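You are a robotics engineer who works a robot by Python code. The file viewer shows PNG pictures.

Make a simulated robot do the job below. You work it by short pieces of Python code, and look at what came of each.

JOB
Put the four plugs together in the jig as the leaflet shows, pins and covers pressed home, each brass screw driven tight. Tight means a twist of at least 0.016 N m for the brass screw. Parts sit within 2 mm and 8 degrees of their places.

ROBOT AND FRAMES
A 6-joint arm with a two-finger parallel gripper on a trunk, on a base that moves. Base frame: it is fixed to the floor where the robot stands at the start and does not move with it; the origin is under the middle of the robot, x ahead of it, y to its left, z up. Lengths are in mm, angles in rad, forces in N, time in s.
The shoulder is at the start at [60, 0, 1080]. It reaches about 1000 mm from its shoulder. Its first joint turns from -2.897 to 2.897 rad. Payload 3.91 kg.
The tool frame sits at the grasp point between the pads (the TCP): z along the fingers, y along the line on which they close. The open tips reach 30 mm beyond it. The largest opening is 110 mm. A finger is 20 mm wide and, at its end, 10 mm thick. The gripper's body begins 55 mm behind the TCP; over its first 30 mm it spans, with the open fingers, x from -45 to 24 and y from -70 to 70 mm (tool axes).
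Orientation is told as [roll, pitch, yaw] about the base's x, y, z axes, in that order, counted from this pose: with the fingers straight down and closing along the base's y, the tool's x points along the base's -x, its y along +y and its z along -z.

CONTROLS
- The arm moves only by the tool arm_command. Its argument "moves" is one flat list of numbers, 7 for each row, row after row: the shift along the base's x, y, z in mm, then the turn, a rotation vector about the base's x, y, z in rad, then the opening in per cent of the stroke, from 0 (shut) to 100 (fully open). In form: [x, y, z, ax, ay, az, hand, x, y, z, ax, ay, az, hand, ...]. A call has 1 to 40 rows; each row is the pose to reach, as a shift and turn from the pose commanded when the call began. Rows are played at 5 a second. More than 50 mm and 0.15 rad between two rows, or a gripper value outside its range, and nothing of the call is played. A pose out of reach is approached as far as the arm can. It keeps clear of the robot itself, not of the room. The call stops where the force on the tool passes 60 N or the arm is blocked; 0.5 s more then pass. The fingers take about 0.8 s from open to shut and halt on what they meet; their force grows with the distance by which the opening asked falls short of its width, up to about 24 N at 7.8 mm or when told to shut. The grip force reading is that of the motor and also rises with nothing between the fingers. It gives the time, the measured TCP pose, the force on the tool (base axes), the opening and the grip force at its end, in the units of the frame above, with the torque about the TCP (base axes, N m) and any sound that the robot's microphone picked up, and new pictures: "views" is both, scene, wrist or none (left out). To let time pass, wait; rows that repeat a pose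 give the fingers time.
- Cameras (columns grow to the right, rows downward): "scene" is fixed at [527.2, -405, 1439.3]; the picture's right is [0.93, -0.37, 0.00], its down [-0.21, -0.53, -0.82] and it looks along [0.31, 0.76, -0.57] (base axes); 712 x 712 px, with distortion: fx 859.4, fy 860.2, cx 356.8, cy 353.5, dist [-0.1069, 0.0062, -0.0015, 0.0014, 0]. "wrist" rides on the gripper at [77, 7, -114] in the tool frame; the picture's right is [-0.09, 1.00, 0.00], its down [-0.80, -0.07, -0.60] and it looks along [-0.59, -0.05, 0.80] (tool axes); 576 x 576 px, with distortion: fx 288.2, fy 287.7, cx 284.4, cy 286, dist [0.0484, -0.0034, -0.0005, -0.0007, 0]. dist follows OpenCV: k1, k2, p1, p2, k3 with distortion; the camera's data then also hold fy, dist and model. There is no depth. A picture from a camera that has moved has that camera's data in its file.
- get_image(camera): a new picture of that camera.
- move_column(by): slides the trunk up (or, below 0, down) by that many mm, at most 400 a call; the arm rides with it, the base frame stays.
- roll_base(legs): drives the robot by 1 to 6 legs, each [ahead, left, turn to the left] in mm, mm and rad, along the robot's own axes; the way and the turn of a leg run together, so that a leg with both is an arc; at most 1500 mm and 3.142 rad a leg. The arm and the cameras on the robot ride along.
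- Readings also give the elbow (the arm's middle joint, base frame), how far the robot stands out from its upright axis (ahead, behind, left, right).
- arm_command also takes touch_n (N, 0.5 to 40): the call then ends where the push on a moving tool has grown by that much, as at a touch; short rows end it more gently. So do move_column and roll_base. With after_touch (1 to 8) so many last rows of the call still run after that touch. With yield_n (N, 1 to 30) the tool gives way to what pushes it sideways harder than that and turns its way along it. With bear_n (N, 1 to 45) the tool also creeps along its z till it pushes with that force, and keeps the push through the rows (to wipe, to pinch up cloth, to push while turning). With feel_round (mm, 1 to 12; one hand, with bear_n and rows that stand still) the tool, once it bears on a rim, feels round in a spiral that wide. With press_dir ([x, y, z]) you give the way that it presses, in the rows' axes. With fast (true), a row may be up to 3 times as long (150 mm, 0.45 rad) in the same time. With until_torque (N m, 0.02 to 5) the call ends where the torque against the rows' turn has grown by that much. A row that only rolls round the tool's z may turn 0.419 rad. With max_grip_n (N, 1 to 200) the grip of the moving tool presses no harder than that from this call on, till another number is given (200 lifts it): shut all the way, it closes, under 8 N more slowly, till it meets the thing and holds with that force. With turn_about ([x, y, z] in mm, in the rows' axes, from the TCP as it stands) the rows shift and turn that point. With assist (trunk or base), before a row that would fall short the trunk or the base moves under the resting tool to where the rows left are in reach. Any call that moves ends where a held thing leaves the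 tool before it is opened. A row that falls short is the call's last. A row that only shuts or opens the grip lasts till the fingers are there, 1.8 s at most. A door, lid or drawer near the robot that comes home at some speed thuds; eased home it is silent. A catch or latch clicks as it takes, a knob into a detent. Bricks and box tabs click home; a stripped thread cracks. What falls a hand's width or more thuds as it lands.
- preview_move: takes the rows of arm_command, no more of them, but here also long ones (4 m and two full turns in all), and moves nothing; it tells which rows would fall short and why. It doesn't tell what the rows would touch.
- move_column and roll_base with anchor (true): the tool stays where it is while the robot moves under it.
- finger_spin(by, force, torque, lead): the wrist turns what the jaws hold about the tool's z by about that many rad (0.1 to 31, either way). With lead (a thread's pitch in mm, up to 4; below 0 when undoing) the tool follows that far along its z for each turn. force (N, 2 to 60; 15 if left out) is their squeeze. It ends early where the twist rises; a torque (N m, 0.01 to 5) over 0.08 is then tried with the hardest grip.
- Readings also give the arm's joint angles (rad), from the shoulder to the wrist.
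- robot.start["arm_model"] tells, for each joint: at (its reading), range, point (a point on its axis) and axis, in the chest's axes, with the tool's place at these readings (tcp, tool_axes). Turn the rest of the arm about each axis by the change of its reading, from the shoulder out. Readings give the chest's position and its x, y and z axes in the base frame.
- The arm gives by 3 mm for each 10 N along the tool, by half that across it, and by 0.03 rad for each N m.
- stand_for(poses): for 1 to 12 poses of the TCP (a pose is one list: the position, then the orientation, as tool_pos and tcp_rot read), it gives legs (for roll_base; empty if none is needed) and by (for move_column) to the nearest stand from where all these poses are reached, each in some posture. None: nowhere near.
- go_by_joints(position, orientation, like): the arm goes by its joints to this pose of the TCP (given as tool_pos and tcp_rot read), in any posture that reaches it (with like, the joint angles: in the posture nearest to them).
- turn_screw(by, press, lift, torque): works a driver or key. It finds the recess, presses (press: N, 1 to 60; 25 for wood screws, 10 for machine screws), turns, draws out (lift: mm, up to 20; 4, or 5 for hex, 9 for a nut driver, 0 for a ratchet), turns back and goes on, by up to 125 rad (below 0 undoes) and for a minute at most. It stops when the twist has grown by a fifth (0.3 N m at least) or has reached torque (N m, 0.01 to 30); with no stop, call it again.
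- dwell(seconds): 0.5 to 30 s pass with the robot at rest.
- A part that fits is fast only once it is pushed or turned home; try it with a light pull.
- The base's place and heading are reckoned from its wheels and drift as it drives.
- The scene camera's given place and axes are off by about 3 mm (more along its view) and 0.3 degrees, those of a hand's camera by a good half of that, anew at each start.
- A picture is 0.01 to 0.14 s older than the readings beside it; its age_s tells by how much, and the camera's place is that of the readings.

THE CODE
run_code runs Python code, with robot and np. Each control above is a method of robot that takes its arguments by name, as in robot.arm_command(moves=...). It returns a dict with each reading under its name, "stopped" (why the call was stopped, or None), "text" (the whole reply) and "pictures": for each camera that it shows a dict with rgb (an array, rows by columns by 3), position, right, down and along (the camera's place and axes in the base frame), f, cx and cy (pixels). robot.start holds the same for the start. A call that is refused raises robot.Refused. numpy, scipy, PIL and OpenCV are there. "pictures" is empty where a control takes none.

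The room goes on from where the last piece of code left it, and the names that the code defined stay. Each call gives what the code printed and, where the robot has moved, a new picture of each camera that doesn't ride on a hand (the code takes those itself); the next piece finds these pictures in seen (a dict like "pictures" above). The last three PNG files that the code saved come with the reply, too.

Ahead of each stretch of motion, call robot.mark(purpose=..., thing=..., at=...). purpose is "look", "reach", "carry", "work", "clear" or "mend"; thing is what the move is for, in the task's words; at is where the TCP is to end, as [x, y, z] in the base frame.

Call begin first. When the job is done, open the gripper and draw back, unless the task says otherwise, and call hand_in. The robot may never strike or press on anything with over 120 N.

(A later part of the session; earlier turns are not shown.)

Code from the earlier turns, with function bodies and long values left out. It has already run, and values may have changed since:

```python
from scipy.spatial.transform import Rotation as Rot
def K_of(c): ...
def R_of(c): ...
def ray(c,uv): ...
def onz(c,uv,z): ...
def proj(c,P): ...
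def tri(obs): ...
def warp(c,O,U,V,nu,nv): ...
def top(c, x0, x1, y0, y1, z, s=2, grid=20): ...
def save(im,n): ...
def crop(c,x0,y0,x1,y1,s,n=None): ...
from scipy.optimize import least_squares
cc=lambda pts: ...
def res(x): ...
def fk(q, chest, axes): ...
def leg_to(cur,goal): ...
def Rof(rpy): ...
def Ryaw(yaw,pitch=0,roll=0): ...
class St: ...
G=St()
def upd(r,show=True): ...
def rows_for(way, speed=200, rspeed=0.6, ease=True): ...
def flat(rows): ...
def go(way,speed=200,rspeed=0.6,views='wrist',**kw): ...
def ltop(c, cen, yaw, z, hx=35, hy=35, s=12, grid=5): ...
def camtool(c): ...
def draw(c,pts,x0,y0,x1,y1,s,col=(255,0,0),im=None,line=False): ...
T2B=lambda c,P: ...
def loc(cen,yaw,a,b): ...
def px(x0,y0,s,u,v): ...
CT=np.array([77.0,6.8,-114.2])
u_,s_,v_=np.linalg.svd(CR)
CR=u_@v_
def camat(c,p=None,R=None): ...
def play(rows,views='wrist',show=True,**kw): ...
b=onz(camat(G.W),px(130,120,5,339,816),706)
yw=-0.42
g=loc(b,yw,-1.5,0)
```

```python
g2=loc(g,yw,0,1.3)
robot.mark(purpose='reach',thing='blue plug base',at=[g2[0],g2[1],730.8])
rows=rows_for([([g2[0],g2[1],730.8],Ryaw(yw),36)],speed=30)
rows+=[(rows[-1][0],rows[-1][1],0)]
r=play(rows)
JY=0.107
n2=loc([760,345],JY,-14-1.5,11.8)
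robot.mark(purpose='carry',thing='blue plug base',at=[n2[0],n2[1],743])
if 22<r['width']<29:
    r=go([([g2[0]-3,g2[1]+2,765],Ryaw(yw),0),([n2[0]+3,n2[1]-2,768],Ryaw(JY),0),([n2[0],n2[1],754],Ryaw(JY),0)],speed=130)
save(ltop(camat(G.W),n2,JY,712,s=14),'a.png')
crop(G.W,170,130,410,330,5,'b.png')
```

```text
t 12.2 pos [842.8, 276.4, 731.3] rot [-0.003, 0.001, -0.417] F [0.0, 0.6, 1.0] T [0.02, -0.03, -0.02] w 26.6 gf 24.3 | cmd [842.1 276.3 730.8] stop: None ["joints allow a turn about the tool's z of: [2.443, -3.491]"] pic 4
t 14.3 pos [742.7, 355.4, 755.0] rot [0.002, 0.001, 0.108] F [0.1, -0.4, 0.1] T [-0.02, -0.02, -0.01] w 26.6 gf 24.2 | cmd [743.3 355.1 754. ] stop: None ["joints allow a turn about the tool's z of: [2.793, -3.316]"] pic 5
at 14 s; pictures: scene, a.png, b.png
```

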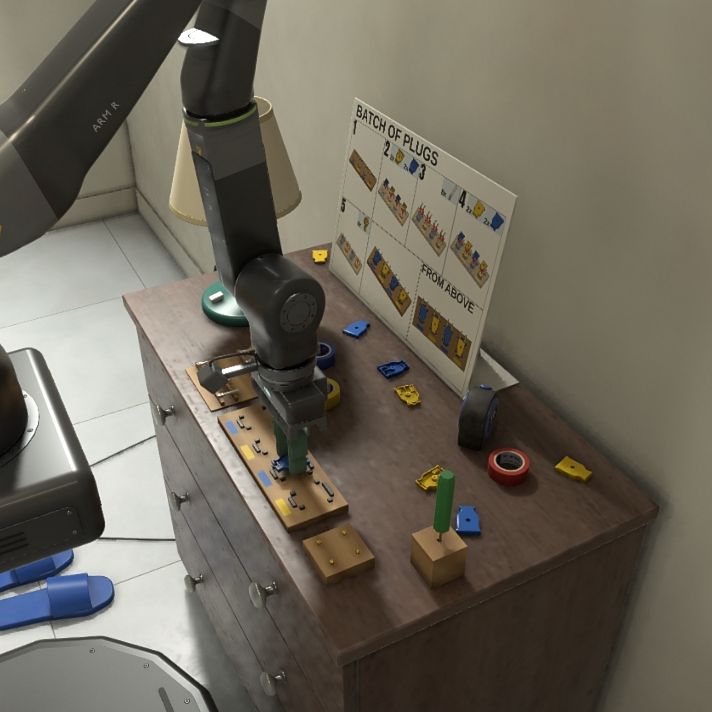

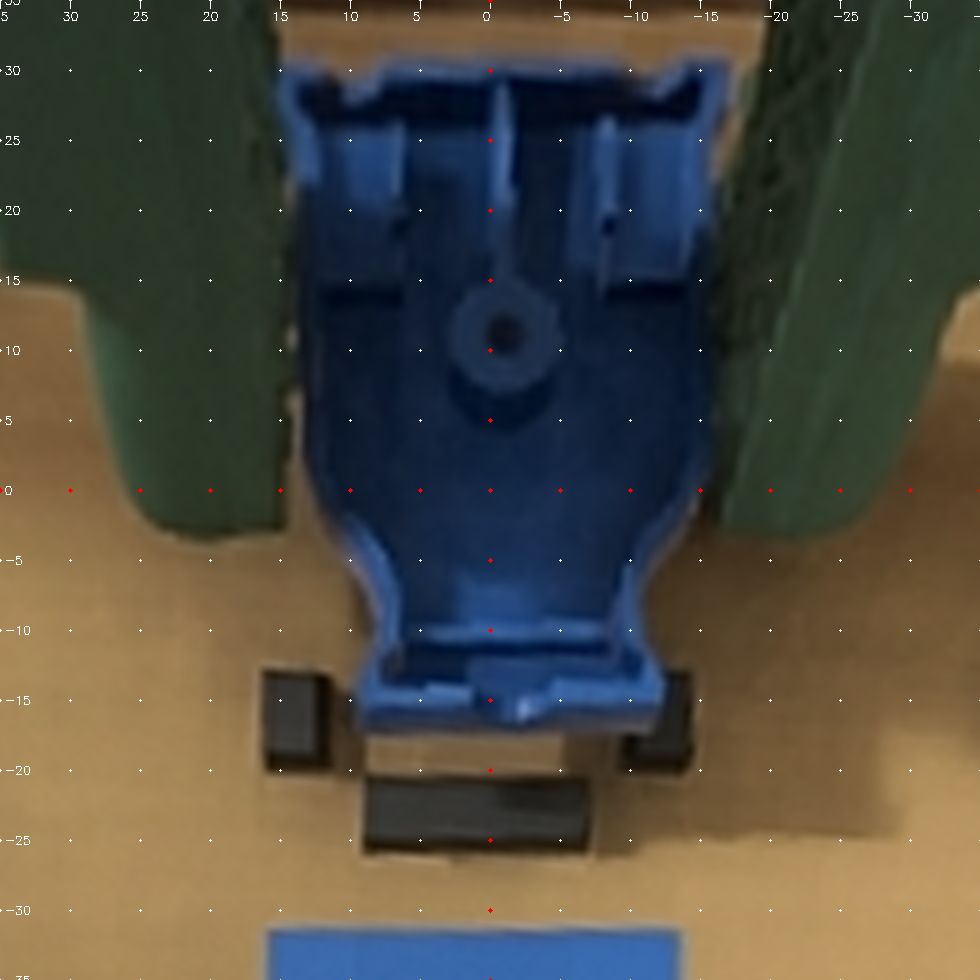

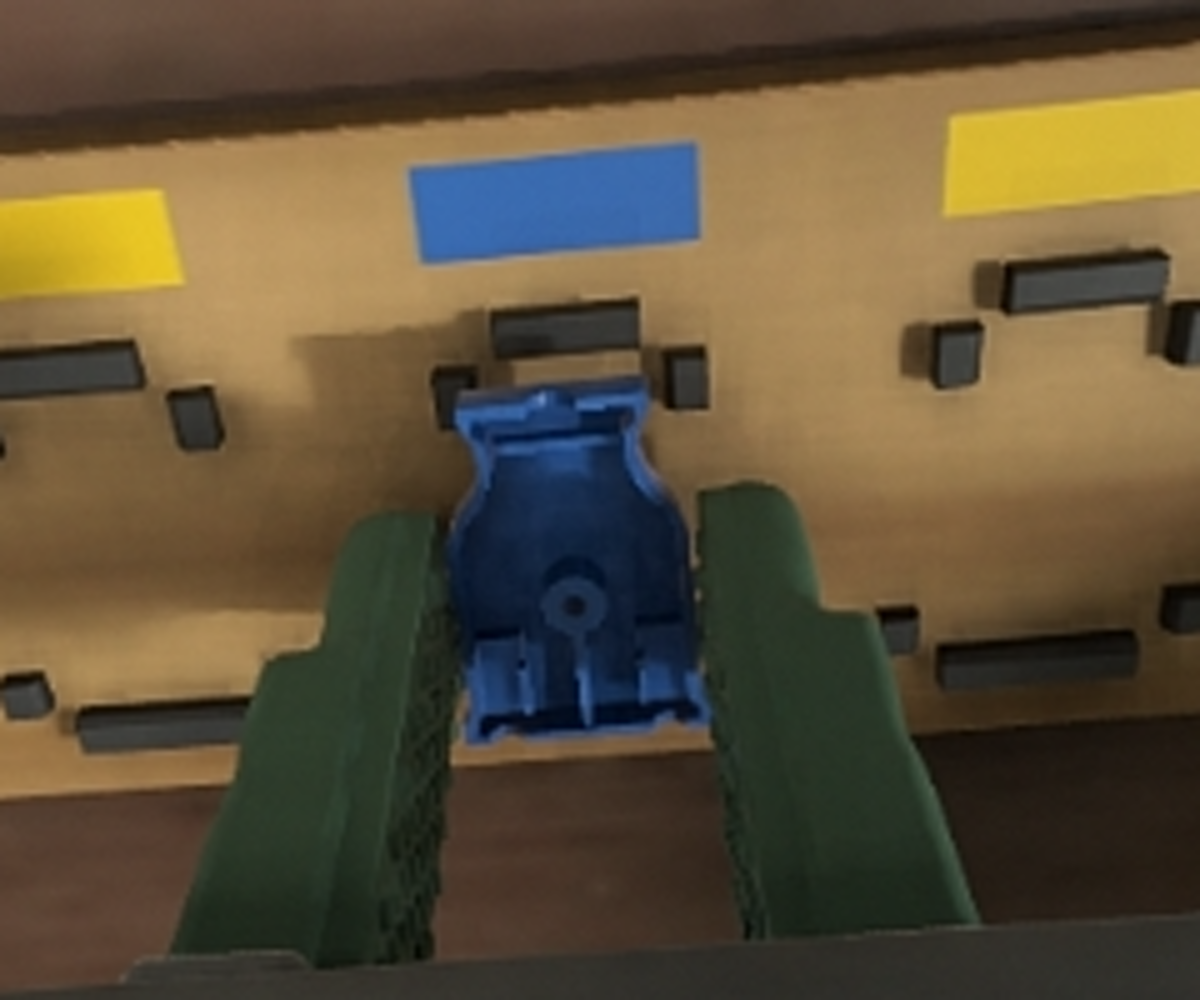

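```python
c=camat(G.W)
save(ltop(c,n2,JY,712,hx=50,hy=85,s=9),'a.png')
save(ltop(c,n2,JY,728,hx=30,hy=25,s=18),'b.png')
crop(G.W,0,0,576,340,2.5,'w.png')
```

```text
at 14 s; pictures: a.png, b.png, w.png
```

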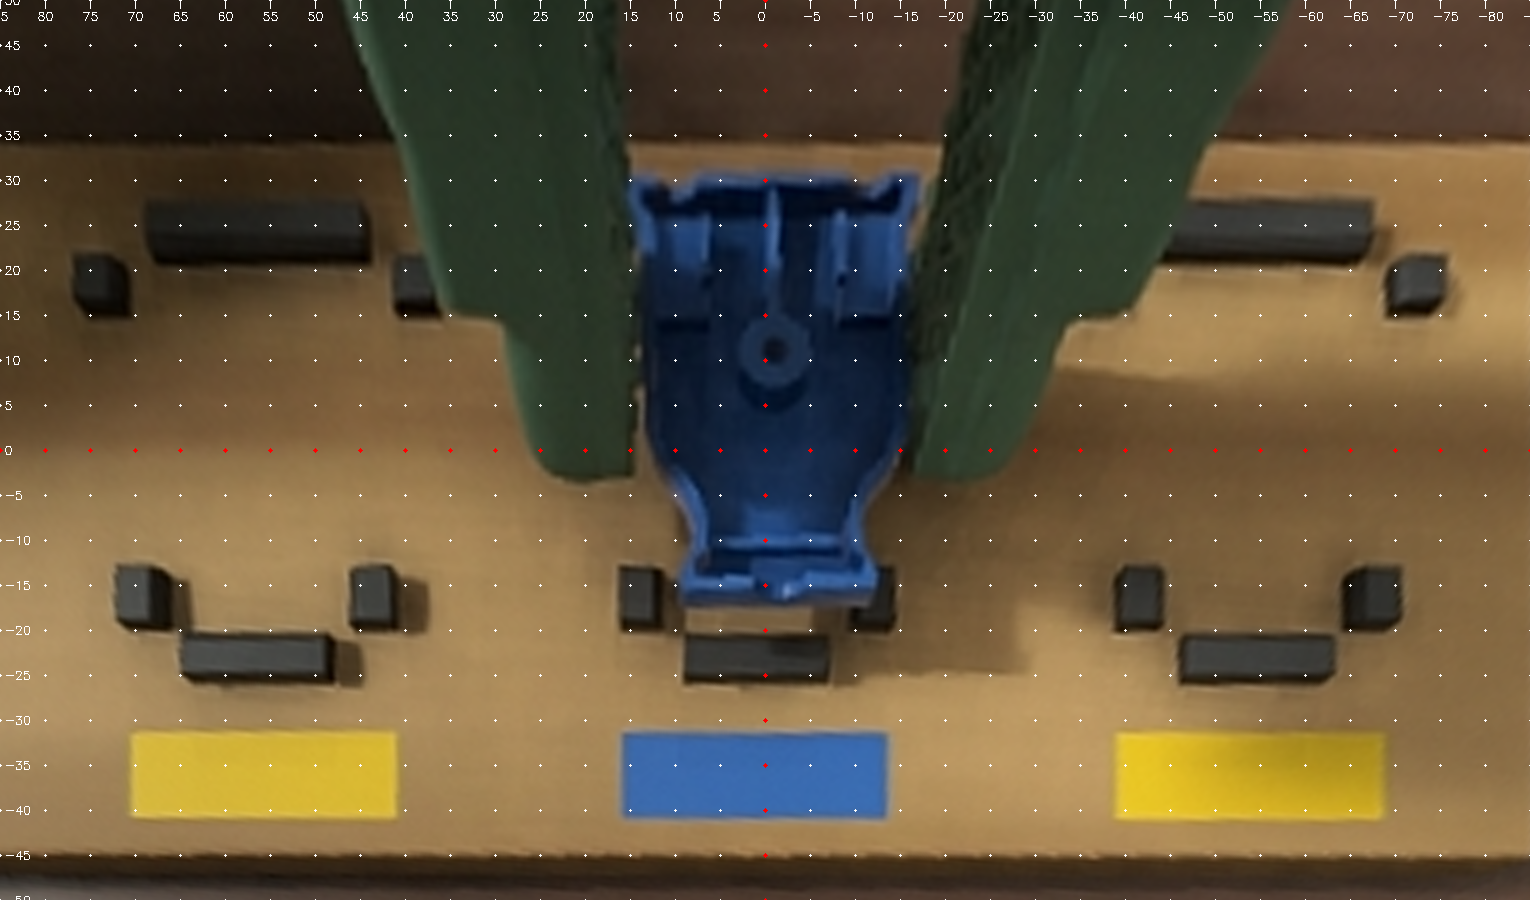

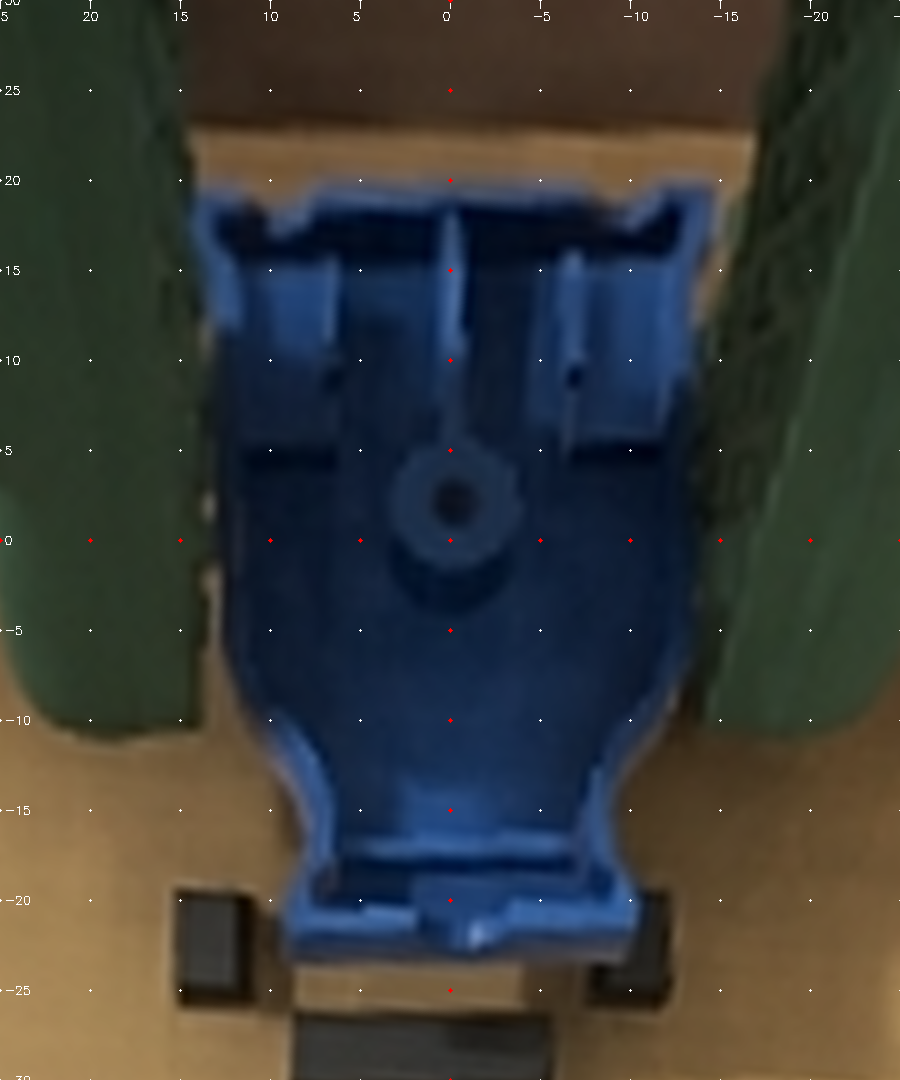

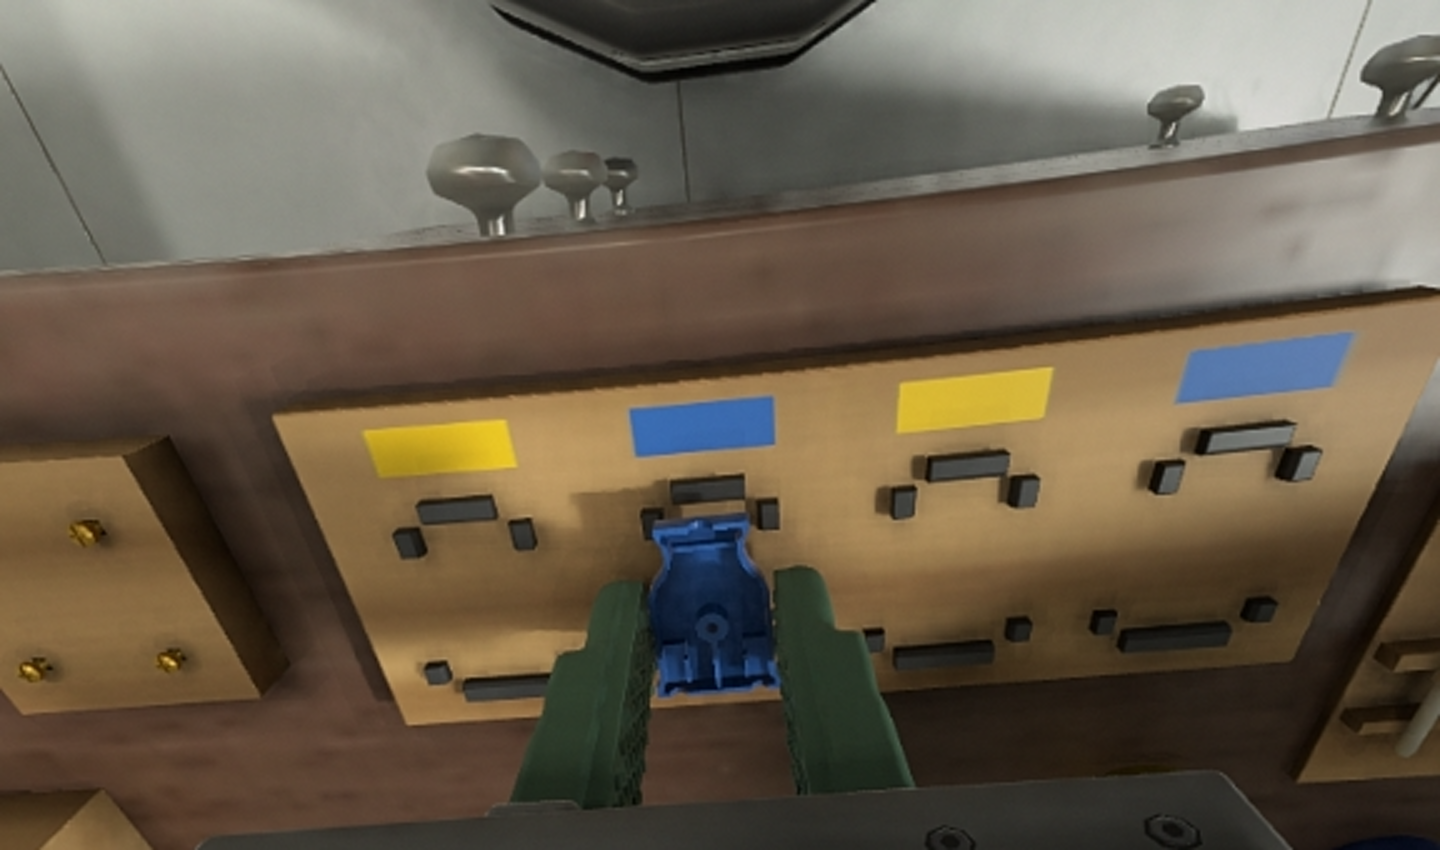

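```python
p=loc(n2,JY,0.4,1.45)
r=go([([p[0],p[1],748],Ryaw(JY-0.006),0)],speed=15)
c=camat(G.W)
save(np.hstack([ltop(c,p,JY,712,hx=36,hy=20,s=15),ltop(c,p,JY,722,hx=36,hy=20,s=15)]),'a.png')
```

```text
t 15.3 pos [742.8, 356.0, 748.2] rot [0.002, 0.0, 0.107] F [0.0, 0.0, 0.6] T [-0.01, -0.03, -0.02] w 26.6 gf 24.0 | cmd [743.6 356.6 748. ] stop: None ["joints allow a turn about the tool's z of: [2.793, -3.316]"] pic 6
at 15 s; pictures: scene, a.png
```

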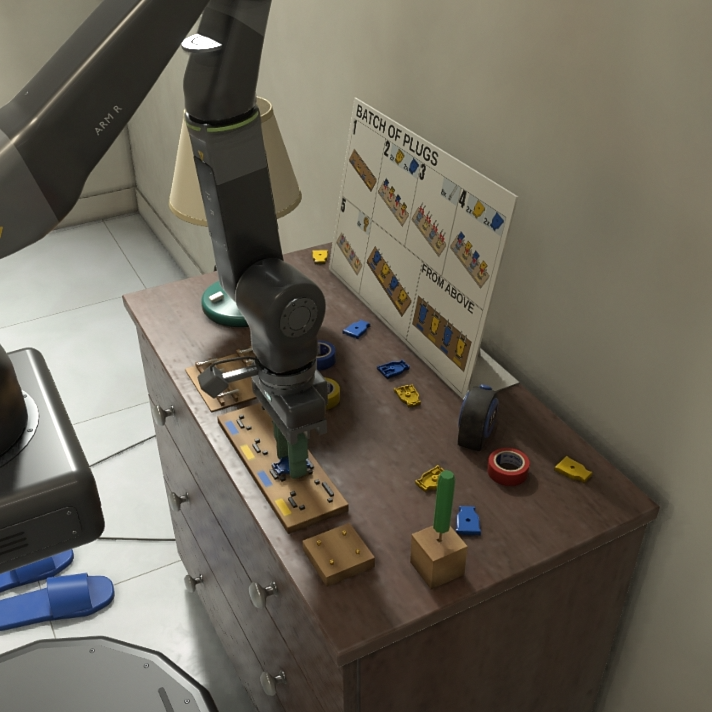

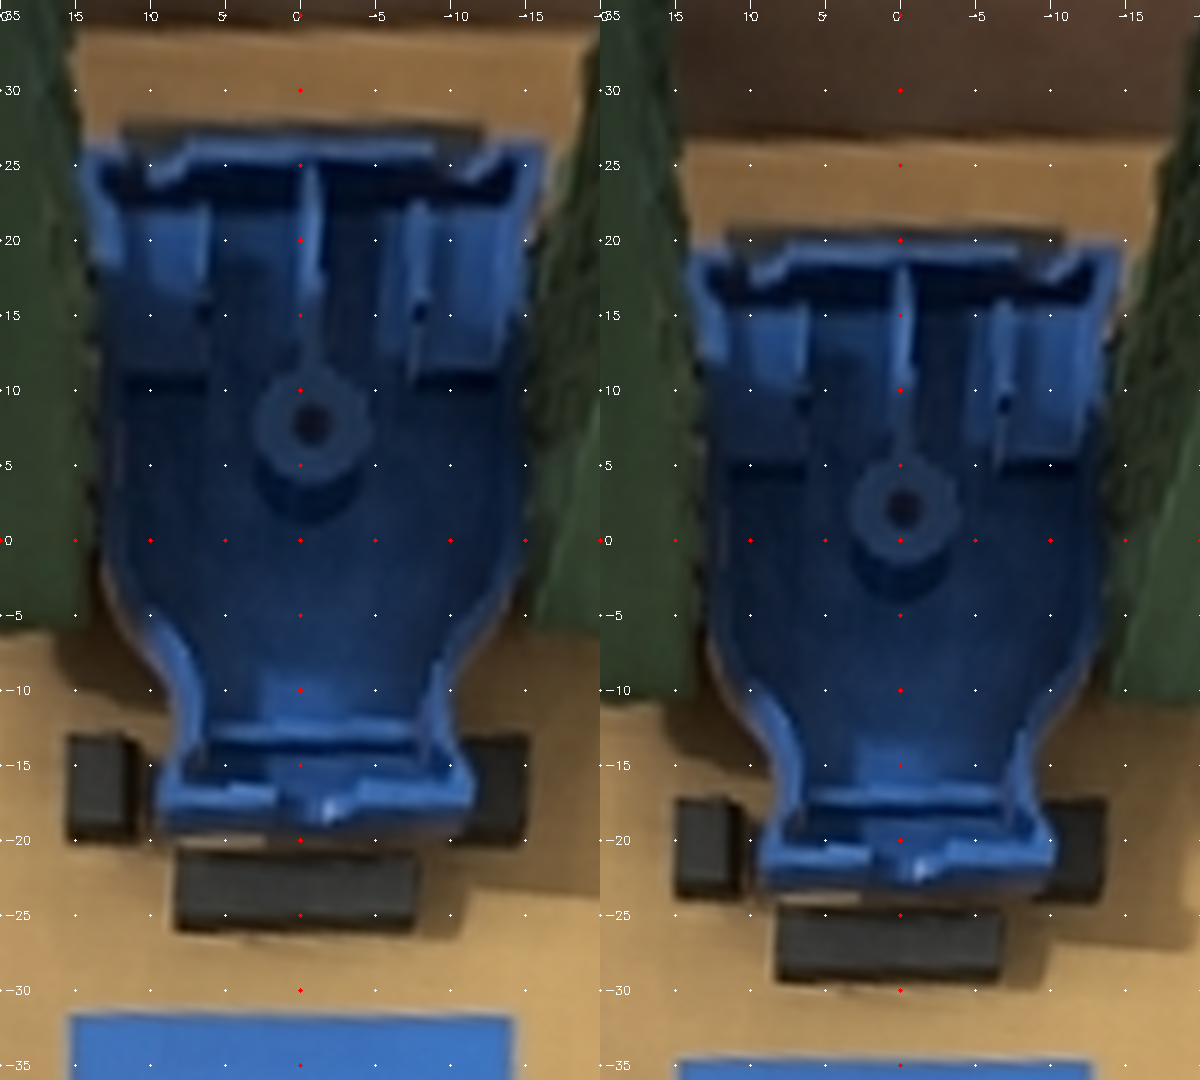

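```python
p=loc(p,JY,0,0.55)
r=go([([p[0],p[1],747.3],G.R,0,3),([p[0],p[1],740],G.R,0)],speed=7,touch_n=3)
c=camat(G.W)
save(np.hstack([ltop(c,p,JY,712,hx=36,hy=20,s=15),ltop(c,p,JY,717,hx=36,hy=20,s=15)]),'a.png')
```

```text
t 17.3 pos [743.4, 358.2, 743.3] rot [0.002, 0.0, 0.105] F [0.8, -1.4, -0.7] T [-0.06, -0.03, -0.08] w 26.6 gf 24.2 | cmd [743.5 357.1 743.3] stop: stopped in row 7: the force on the tool changed by as much as was asked; the commanded pose now lies on the row's line, as far along as the tool got ["joints allow a turn about the tool's z of: [2.793, -3.665]", "stopped in row 7: the force on the tool changed by as much as was asked; the commanded pose now lies on the row's line, as far along as the tool got"] pic 7
at 17 s; pictures: scene, a.png
```

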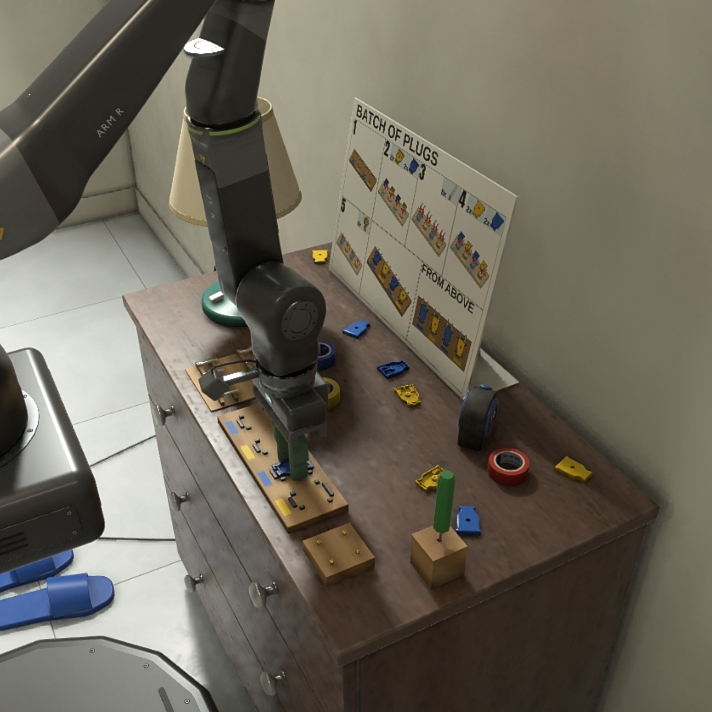

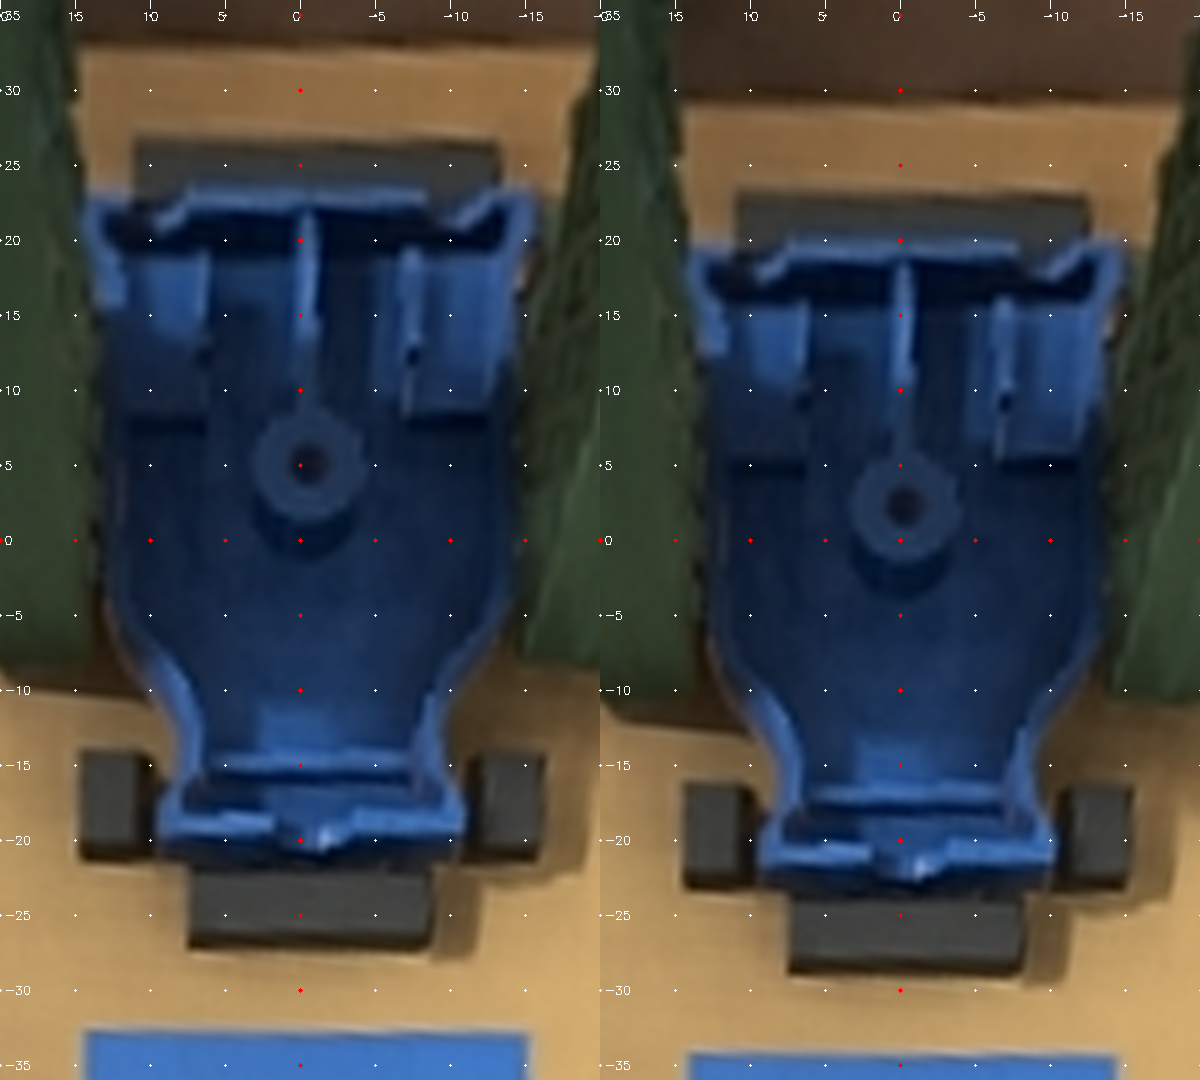

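```python
from scipy.ndimage import map_coordinates, gaussian_filter
def smooth(c):
    if 'sm' not in c: c['sm']=np.stack([gaussian_filter(c['rgb'][...,k].astype(float),0.6) for k in range(3)],-1)
    return c['sm']
def samp(im,uv): return np.stack([map_coordinates(im[...,k],[uv[...,1],uv[...,0]],order=3,mode='nearest',prefilter=False) for k in range(3)],-1)
def find_edges(c,P,Tn,wv,rng=3.,minresp=6):
    # P points (n,3), Tn outward normals (n,3), wv colour weight (n,3): looks for the steepest fall of colour.wv going outward
    uv=proj(c,P); n2_=proj(c,P+Tn*0.3)-uv
    tan=proj(c,P+np.cross(Tn,[0,0,1.])*0.3)-uv; tan/=np.linalg.norm(tan,axis=1)[:,None]
    nn=np.stack([-tan[:,1],tan[:,0]],1); nn*=np.sign((nn*n2_).sum(1))[:,None]
    t=np.arange(-rng-1,rng+1.01,.125)
    S=(samp(smooth(c),uv[:,None]+nn[:,None]*t[None,:,None])*wv[:,None]).sum(-1)
    D=-(S[:,8:]-S[:,:-8]); tt=t[4:-4]
    k=D.argmax(1); mx=D.max(1); off=np.zeros(len(P))
    for i in range(len(P)):
        w_=np.clip(D[i]-0.5*mx[i],0,None)*(np.abs(tt-tt[k[i]])<1.6); off[i]=(w_*tt).sum()/max(w_.sum(),1e-9)
    ok=(mx>minresp)&(k>1)&(k<len(tt)-2)&(uv>5).all(1)&(uv<570).all(1)
    return uv+nn*off[:,None],nn,ok
def hand_mask(c,uv):
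    im=smooth(c); col=samp(im,uv)
    return ~((col[:,1]>col[:,0]*1.08)&(col[:,1]>col[:,2]*1.05))
# jig model: x along the nests (away from the robot), y to the left; origin nest 2, z=0 on its top
JM=dict(sp=54.8,lw=14.85,l0=-40.35,l1=-30.75,b0=-44.45,b1=34.85,bl=146.,br=-91.)
def jig_pts(M):
    P=[];N=[];W_=[]
    for k in range(4):
        y=(k-1)*M['sp']; wv=[.5,.5,-1] if k%2==0 else [-.7,0,.7]
        for s in np.linspace(-12,12,9):
            P+=[[M['l0'],y+s,0],[M['l1'],y+s,0]];N+=[[-1,0,0],[1,0,0]];W_+=[wv,wv]
        for s in np.linspace(.2,.8,5):
            x=M['l0']+s*(M['l1']-M['l0']);P+=[[x,y+M['lw'],0],[x,y-M['lw'],0]];N+=[[0,1,0],[0,-1,0]];W_+=[wv,wv]
    for y in np.linspace(-85,140,46):
        P+=[[M['b1'],y,0]];N+=[[1,0,0]];W_+=[[.6,.6,-.3]]
    for x in np.linspace(-40,30,15):
        P+=[[x,M['bl'],0],[x,M['br'],0]];N+=[[0,1,0],[0,-1,0]];W_+=[[.6,.6,-.3]]*2
    return np.array(P,float),np.array(N,float),np.array(W_,float)
JO=np.r_[loc(n2,JY,-0.55,1.1),712.]; JR=Rot.from_euler('z',JY).as_matrix()
J2B=lambda P:np.asarray(P,float)@JR.T+JO
B2J=lambda P:(np.asarray(P,float)-JO)@JR
c=camat(G.pics[5]); 
print(B2J(onz(c,px(0,0,2.5,273,415),712)),B2J(onz(c,px(0,0,2.5,407,725),712)),B2J(onz(c,px(0,0,2.5,1293,660),712)),B2J(onz(c,px(0,0,2.5,1415,362),712)))
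```

```text
[-44.49008824 -86.2117962    0.        ] [ 34.61014367 -86.75701376   0.        ] [ 34.14562262 140.87289182   0.        ] [-33.37388855 136.71635543   0.        ]
at 17 s; pictures: none, as the robot has not moved
```

```python
JM.update(bl=141.2,br=-86.4,b1=34.6)
def pose_of(c,x): return c['cp']+x[:3], Rot.from_rotvec(x[3:6]).as_matrix()@c['cR']
def jig_obs(c,x,M,rng):
    cam=camat(c,*pose_of(c,x)); P,N,W_=jig_pts(M)
    q,nn,ok=find_edges(cam,J2B(P),N@JR.T,W_,rng)
    ok&=hand_mask(c,q+nn*3)&hand_mask(c,q-nn*3)&(q[:,1]<300)
    col=samp(smooth(c),q-nn*2.5); isb=np.arange(len(P))>=112
    ok&=~isb|((col[:,0]>col[:,1]*1.08)&(col[:,1]>col[:,2]*1.15)&(col[:,2]>0.25*col[:,0]))
    return q,nn,ok
def jig_res(c,x,M,ob):
    q,nn,ok=ob; P=jig_pts(M)[0]
    return ((proj(camat(c,*pose_of(c,x)),J2B(P))-q)*nn).sum(1)[ok]
def fitjig(c,show=True,x=None,rs=(5,2.5,1.5)):
    x=np.zeros(6) if x is None else x
    for rng in rs:
        ob=jig_obs(c,x,JM,rng)
        o=least_squares(lambda x:np.r_[jig_res(c,x,JM,ob)/.15,x[:3]/3,x[3:]/.004],x,loss='soft_l1',x_scale=[1,1,1,.005,.005,.005]); x=o.x
    e=jig_res(c,x,JM,ob); c['x']=x; c['fp'],c['fR']=pose_of(c,x)
    if show: print('jigfit n',ob[2].sum(),'med',np.median(abs(e)).round(3),'dp(jig axes)',(x[:3]@JR).round(2),'drot',(x[3:]@JR).round(4),'tcp in jig',B2J(c['fp']).round(2))
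    return camat(c,c['fp'],c['fR'])
for i in (5,6,7): fitjig(G.pics[i])
keys=['lw','l0','l1','b1','bl','br']
ids=(5,6,7); obs=[jig_obs(G.pics[i],G.pics[i]['x'],JM,1.5) for i in ids]
def allres(v):
    M=dict(JM);M.update(zip(keys,v[:6]));r=[(v[1]+v[2]-JM['l0']-JM['l1'])*100]
    for k,i in enumerate(ids):
        x=v[6+6*k:12+6*k]; r+=list(jig_res(G.pics[i],x,M,obs[k])/.15)+list(x[:3]/3)+list(x[3:]/.004)
    return np.array(r)
o=least_squares(allres,np.r_[[JM[k] for k in keys],np.concatenate([G.pics[i]['x'] for i in ids])],loss='soft_l1',x_scale='jac')
print(dict(zip(keys,o.x[:6].round(2)))); JM.update(zip(keys,o.x[:6]))
for i in ids: fitjig(G.pics[i])
```

```text
jigfit n 173 med 0.102 dp(jig axes) [ 0.07 -0.11 -0.08] drot [0.0055 0.0006 0.0025] tcp in jig [ 0.62 -1.21 41.92]
jigfit n 172 med 0.1 dp(jig axes) [ 0.07 -0.84 -0.51] drot [0.0054 0.0002 0.0077] tcp in jig [ 1.02 -0.49 35.49]
jigfit n 171 med 0.105 dp(jig axes) [ 1.18 -0.39 -0.45] drot [ 0.0044 -0.0002  0.0061] tcp in jig [ 2.13  0.51 30.85]
{'lw': np.float64(14.74), 'l0': np.float64(-40.33), 'l1': np.float64(-30.77), 'b1': np.float64(34.6), 'bl': np.float64(141.58), 'br': np.float64(-86.47)}
jigfit n 173 med 0.066 dp(jig axes) [ 0.08 -0.2   0.02] drot [0.0071 0.0017 0.0031] tcp in jig [ 0.63 -1.3  42.02]
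jigfit n 172 med 0.054 dp(jig axes) [ 0.06 -0.91 -0.41] drot [0.0072 0.0011 0.0083] tcp in jig [ 1.01 -0.56 35.59]
jigfit n 171 med 0.071 dp(jig axes) [ 1.16 -0.45 -0.35] drot [0.0059 0.0005 0.0066] tcp in jig [ 2.11  0.45 30.95]
at 17 s; pictures: none, as the robot has not moved
```

```python
REF_BASE=G.pics[7]
def release(o,then,speed=160,rspeed=0.65,**kw):
    rows=[(G.p.copy(),G.R.copy(),o)]
    o0=G.o;G.o=o; rows+=rows_for(then,speed,rspeed); G.o=o0
    return play(rows,**kw)
robot.mark(purpose='clear',thing='blue plug base',at=[G.p[0],G.p[1],762])
r=release(36,[([G.p[0],G.p[1],762],G.R,38)],speed=60)
fitjig(G.W); A=ltop(camat(G.W,G.W['fp'],G.W['fR']),JO,JY,717,hx=30,hy=22,s=16)
yw=0.245; g=loc([905,281.5],yw,-1.5,0)
robot.mark(purpose='reach',thing='yellow plug base',at=[g[0],g[1],731])
r=go([([g[0]-8,g[1]+3,762],Ryaw(yw),42),([g[0],g[1],743],Ryaw(yw),42)],speed=180)
save(np.hstack([A,ltop(camat(G.W),g,yw,705,hx=30,hy=28,s=16)]),'a.png')
```

```text
t 18.9 pos [742.9, 356.4, 762.2] rot [0.002, 0.002, 0.105] F [-0.3, -0.1, 0.7] T [0.02, 0.01, -0.03] w 37.6 gf 0.0 | cmd [743.5 357.1 762. ] stop: None ["joints allow a turn about the tool's z of: [2.793, -3.142]"] pic 8
jigfit n 174 med 0.06 dp(jig axes) [ 0.07 -1.08 -0.79] drot [0.0062 0.0035 0.0062] tcp in jig [ 1.02 -0.18 49.21]
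t 20.9 pos [901.4, 279.3, 743.0] rot [0.002, 0.003, 0.247] F [0.9, 0.3, 0.4] T [0.03, -0.01, 0.0] w 41.8 gf 0.1 | cmd [903.5 281.1 743. ] stop: None ["joints allow a turn about the tool's z of: [3.142, -2.793]"] pic 9
at 21 s; pictures: scene, a.png
```

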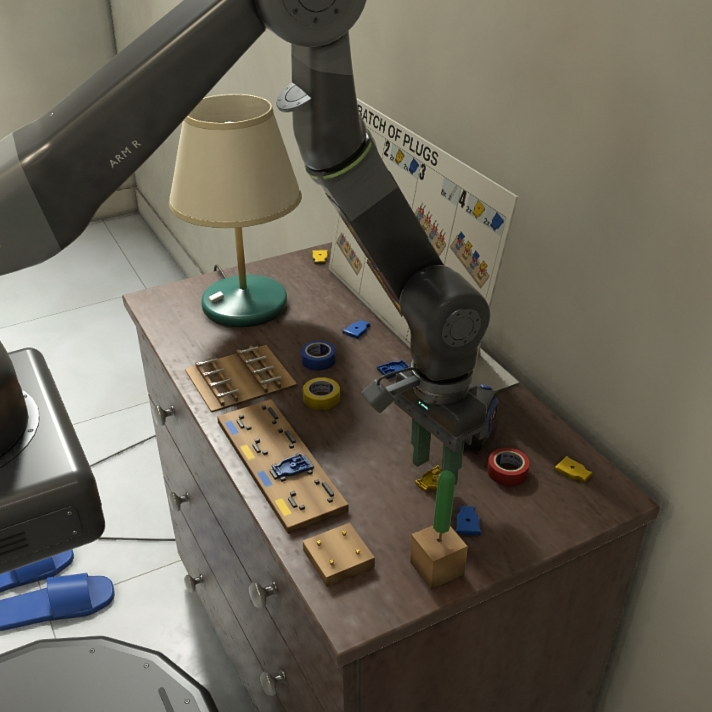

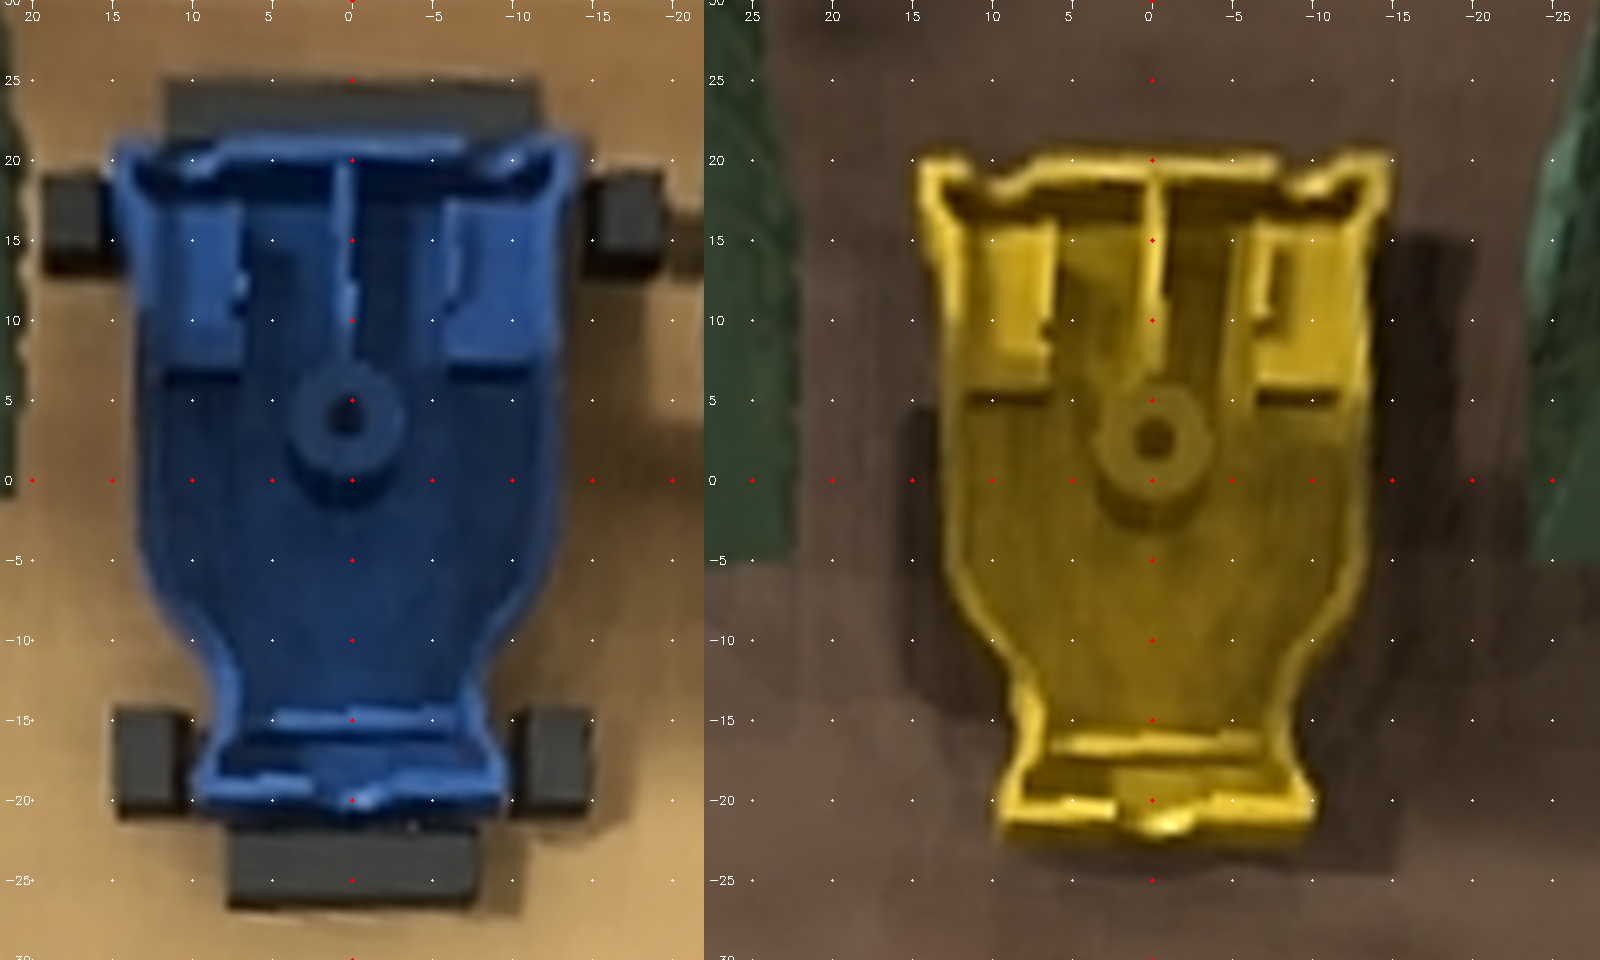

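```python
def grab(p,R,o,speed=30,**kw):
    rows=rows_for([(p,R,o)],speed=speed); rows+=[(rows[-1][0],rows[-1][1],0)]
    return play(rows,**kw)
def nest(k,a=0,b=0,z=0): return J2B([a,(k-1)*JM['sp']+b,z])
def fcam(c): return camat(c,c['fp'],c['fR'])
def show_held(c,k,zr,hx=30,hy=22,s=16):
    # left: the nest at post height; right: the held part at its rim height (zr below/above TCP), both in jig axes about the nest's middle
    cam=fcam(c); return np.hstack([ltop(cam,nest(k),JY,715.8,hx,hy,s),ltop(cam,nest(k),JY,c['fp'][2]+zr,hx,hy,s)])
g2=loc(g,yw,0.5,0.4)
r=grab([g2[0],g2[1],730.8],Ryaw(yw+0.004),36)
t=nest(0,0.8,0.6)
robot.mark(purpose='carry',thing='yellow plug base',at=[t[0],t[1],743])
if 24<r['width']<29:
    r=go([([g2[0]-3,g2[1],762],Ryaw(yw),0),([t[0]+4,t[1],766],Ryaw(JY-.005),0),([t[0],t[1],749.5],Ryaw(JY-.005),0,70)],speed=170)
fitjig(G.W); save(show_held(G.W,0,-26),'a.png')
```

```text
t 22.4 pos [902.1, 281.0, 730.3] rot [0.0, 0.003, 0.247] F [-0.5, -0.2, 0.8] T [0.0, 0.02, 0.01] w 26.8 gf 23.9 | cmd [903.9 281.6 730.8] stop: None ["joints allow a turn about the tool's z of: [3.142, -2.793]"] pic 10
t 24.4 pos [747.7, 303.9, 749.5] rot [0.0, 0.003, 0.103] F [-0.6, 0.1, -0.2] T [-0.04, -0.01, 0.03] w 26.8 gf 24.1 | cmd [749.2 302.3 749.5] stop: None ["joints allow a turn about the tool's z of: [2.967, -3.142]"] pic 11
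jigfit n 127 med 0.093 dp(jig axes) [ 0.58  0.44 -1.47] drot [0.009  0.0002 0.003 ] tcp in jig [  1.38 -53.76  36.03]
at 24 s; pictures: scene, a.png
```

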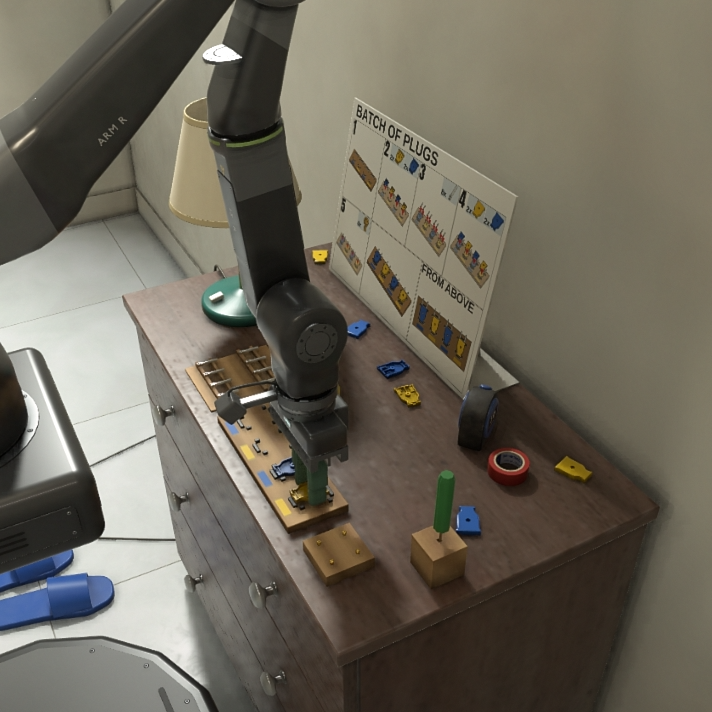

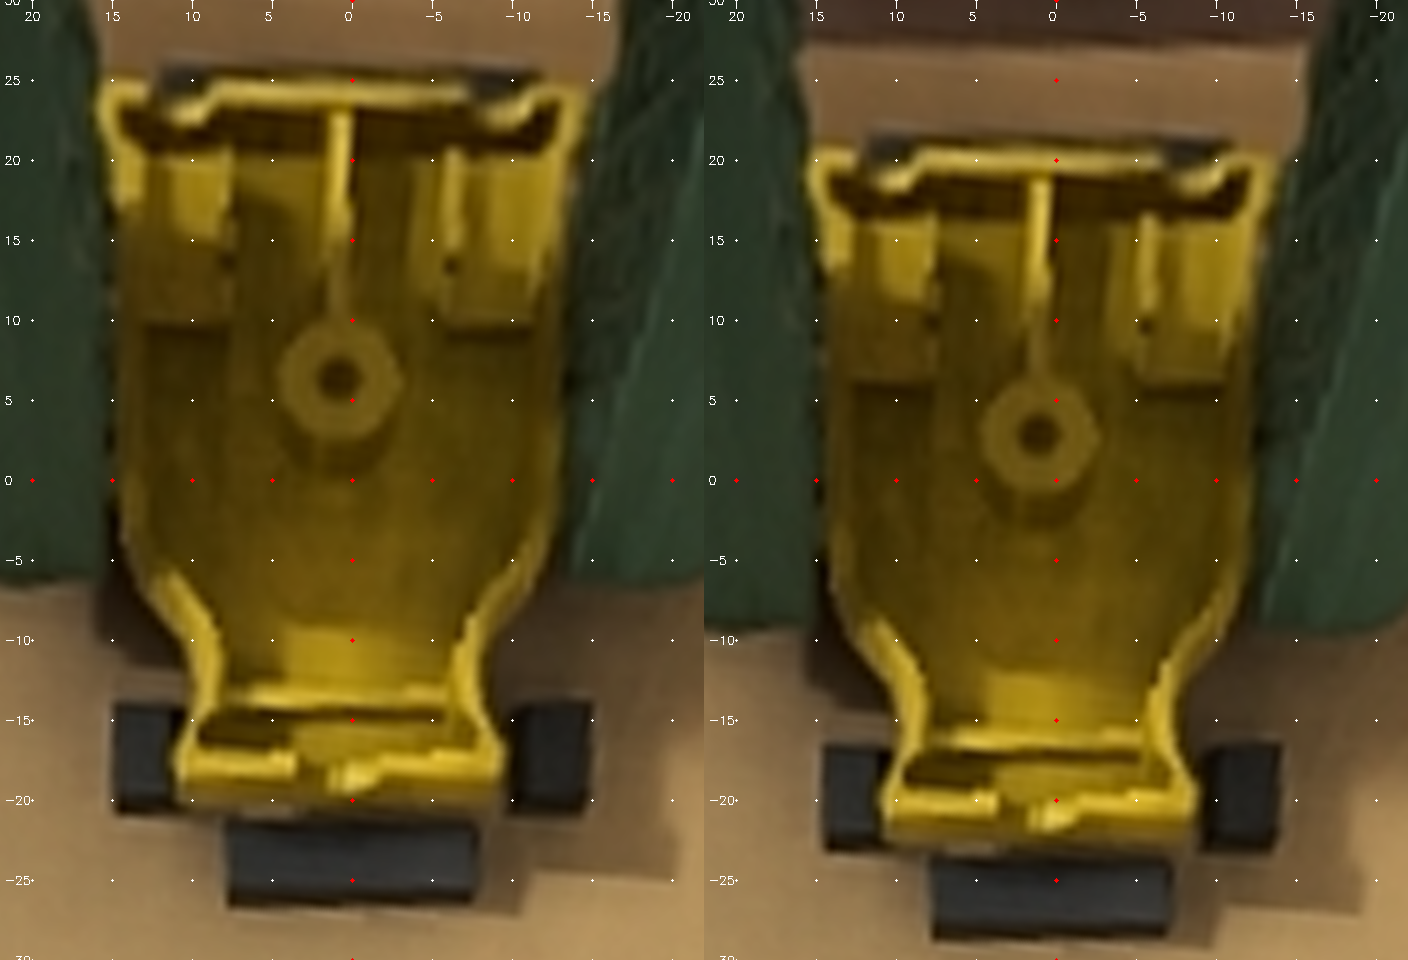

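```python
def setdown(da,db,dyaw=0,depth=8,touch=3,speed=7,first=0.3,**kw):
    p=G.p+JR@np.array([da,db,0]); R=Rot.from_euler('z',dyaw).as_matrix()@G.R
    rows=[(p-[0,0,first*.5],R,G.o),(p-[0,0,first],R,G.o)]
    n=int(np.ceil((depth-first)/(speed*.2)))
    rows+=[(p-[0,0,first+(depth-first)*(i+1)/n],R,G.o) for i in range(n)]
    r=play(rows,touch_n=touch,**kw); fitjig(G.W); return r
r=setdown(0,-1.0,depth=9)
save(show_held(G.W,0,-26),'a.png')
```

```text
t 26.0 pos [748.9, 301.3, 746.4] rot [0.0, 0.003, 0.103] F [1.0, 0.0, 0.4] T [-0.02, -0.01, -0.01] w 26.8 gf 24.0 | cmd [749.4 301.3 746.4] stop: stopped in row 5: the force on the tool changed by as much as was asked; the commanded pose now lies on the row's line, as far along as the tool got ["joints allow a turn about the tool's z of: [2.967, -3.142]", "stopped in row 5: the force on the tool changed by as much as was asked; the commanded pose now lies on the row's line, as far along as the tool got"] pic 12
jigfit n 126 med 0.09 dp(jig axes) [ 0.97 -0.44 -0.41] drot [0.0083 0.     0.0028] tcp in jig [  1.77 -55.64  33.99]
at 26 s; pictures: scene, a.png
```

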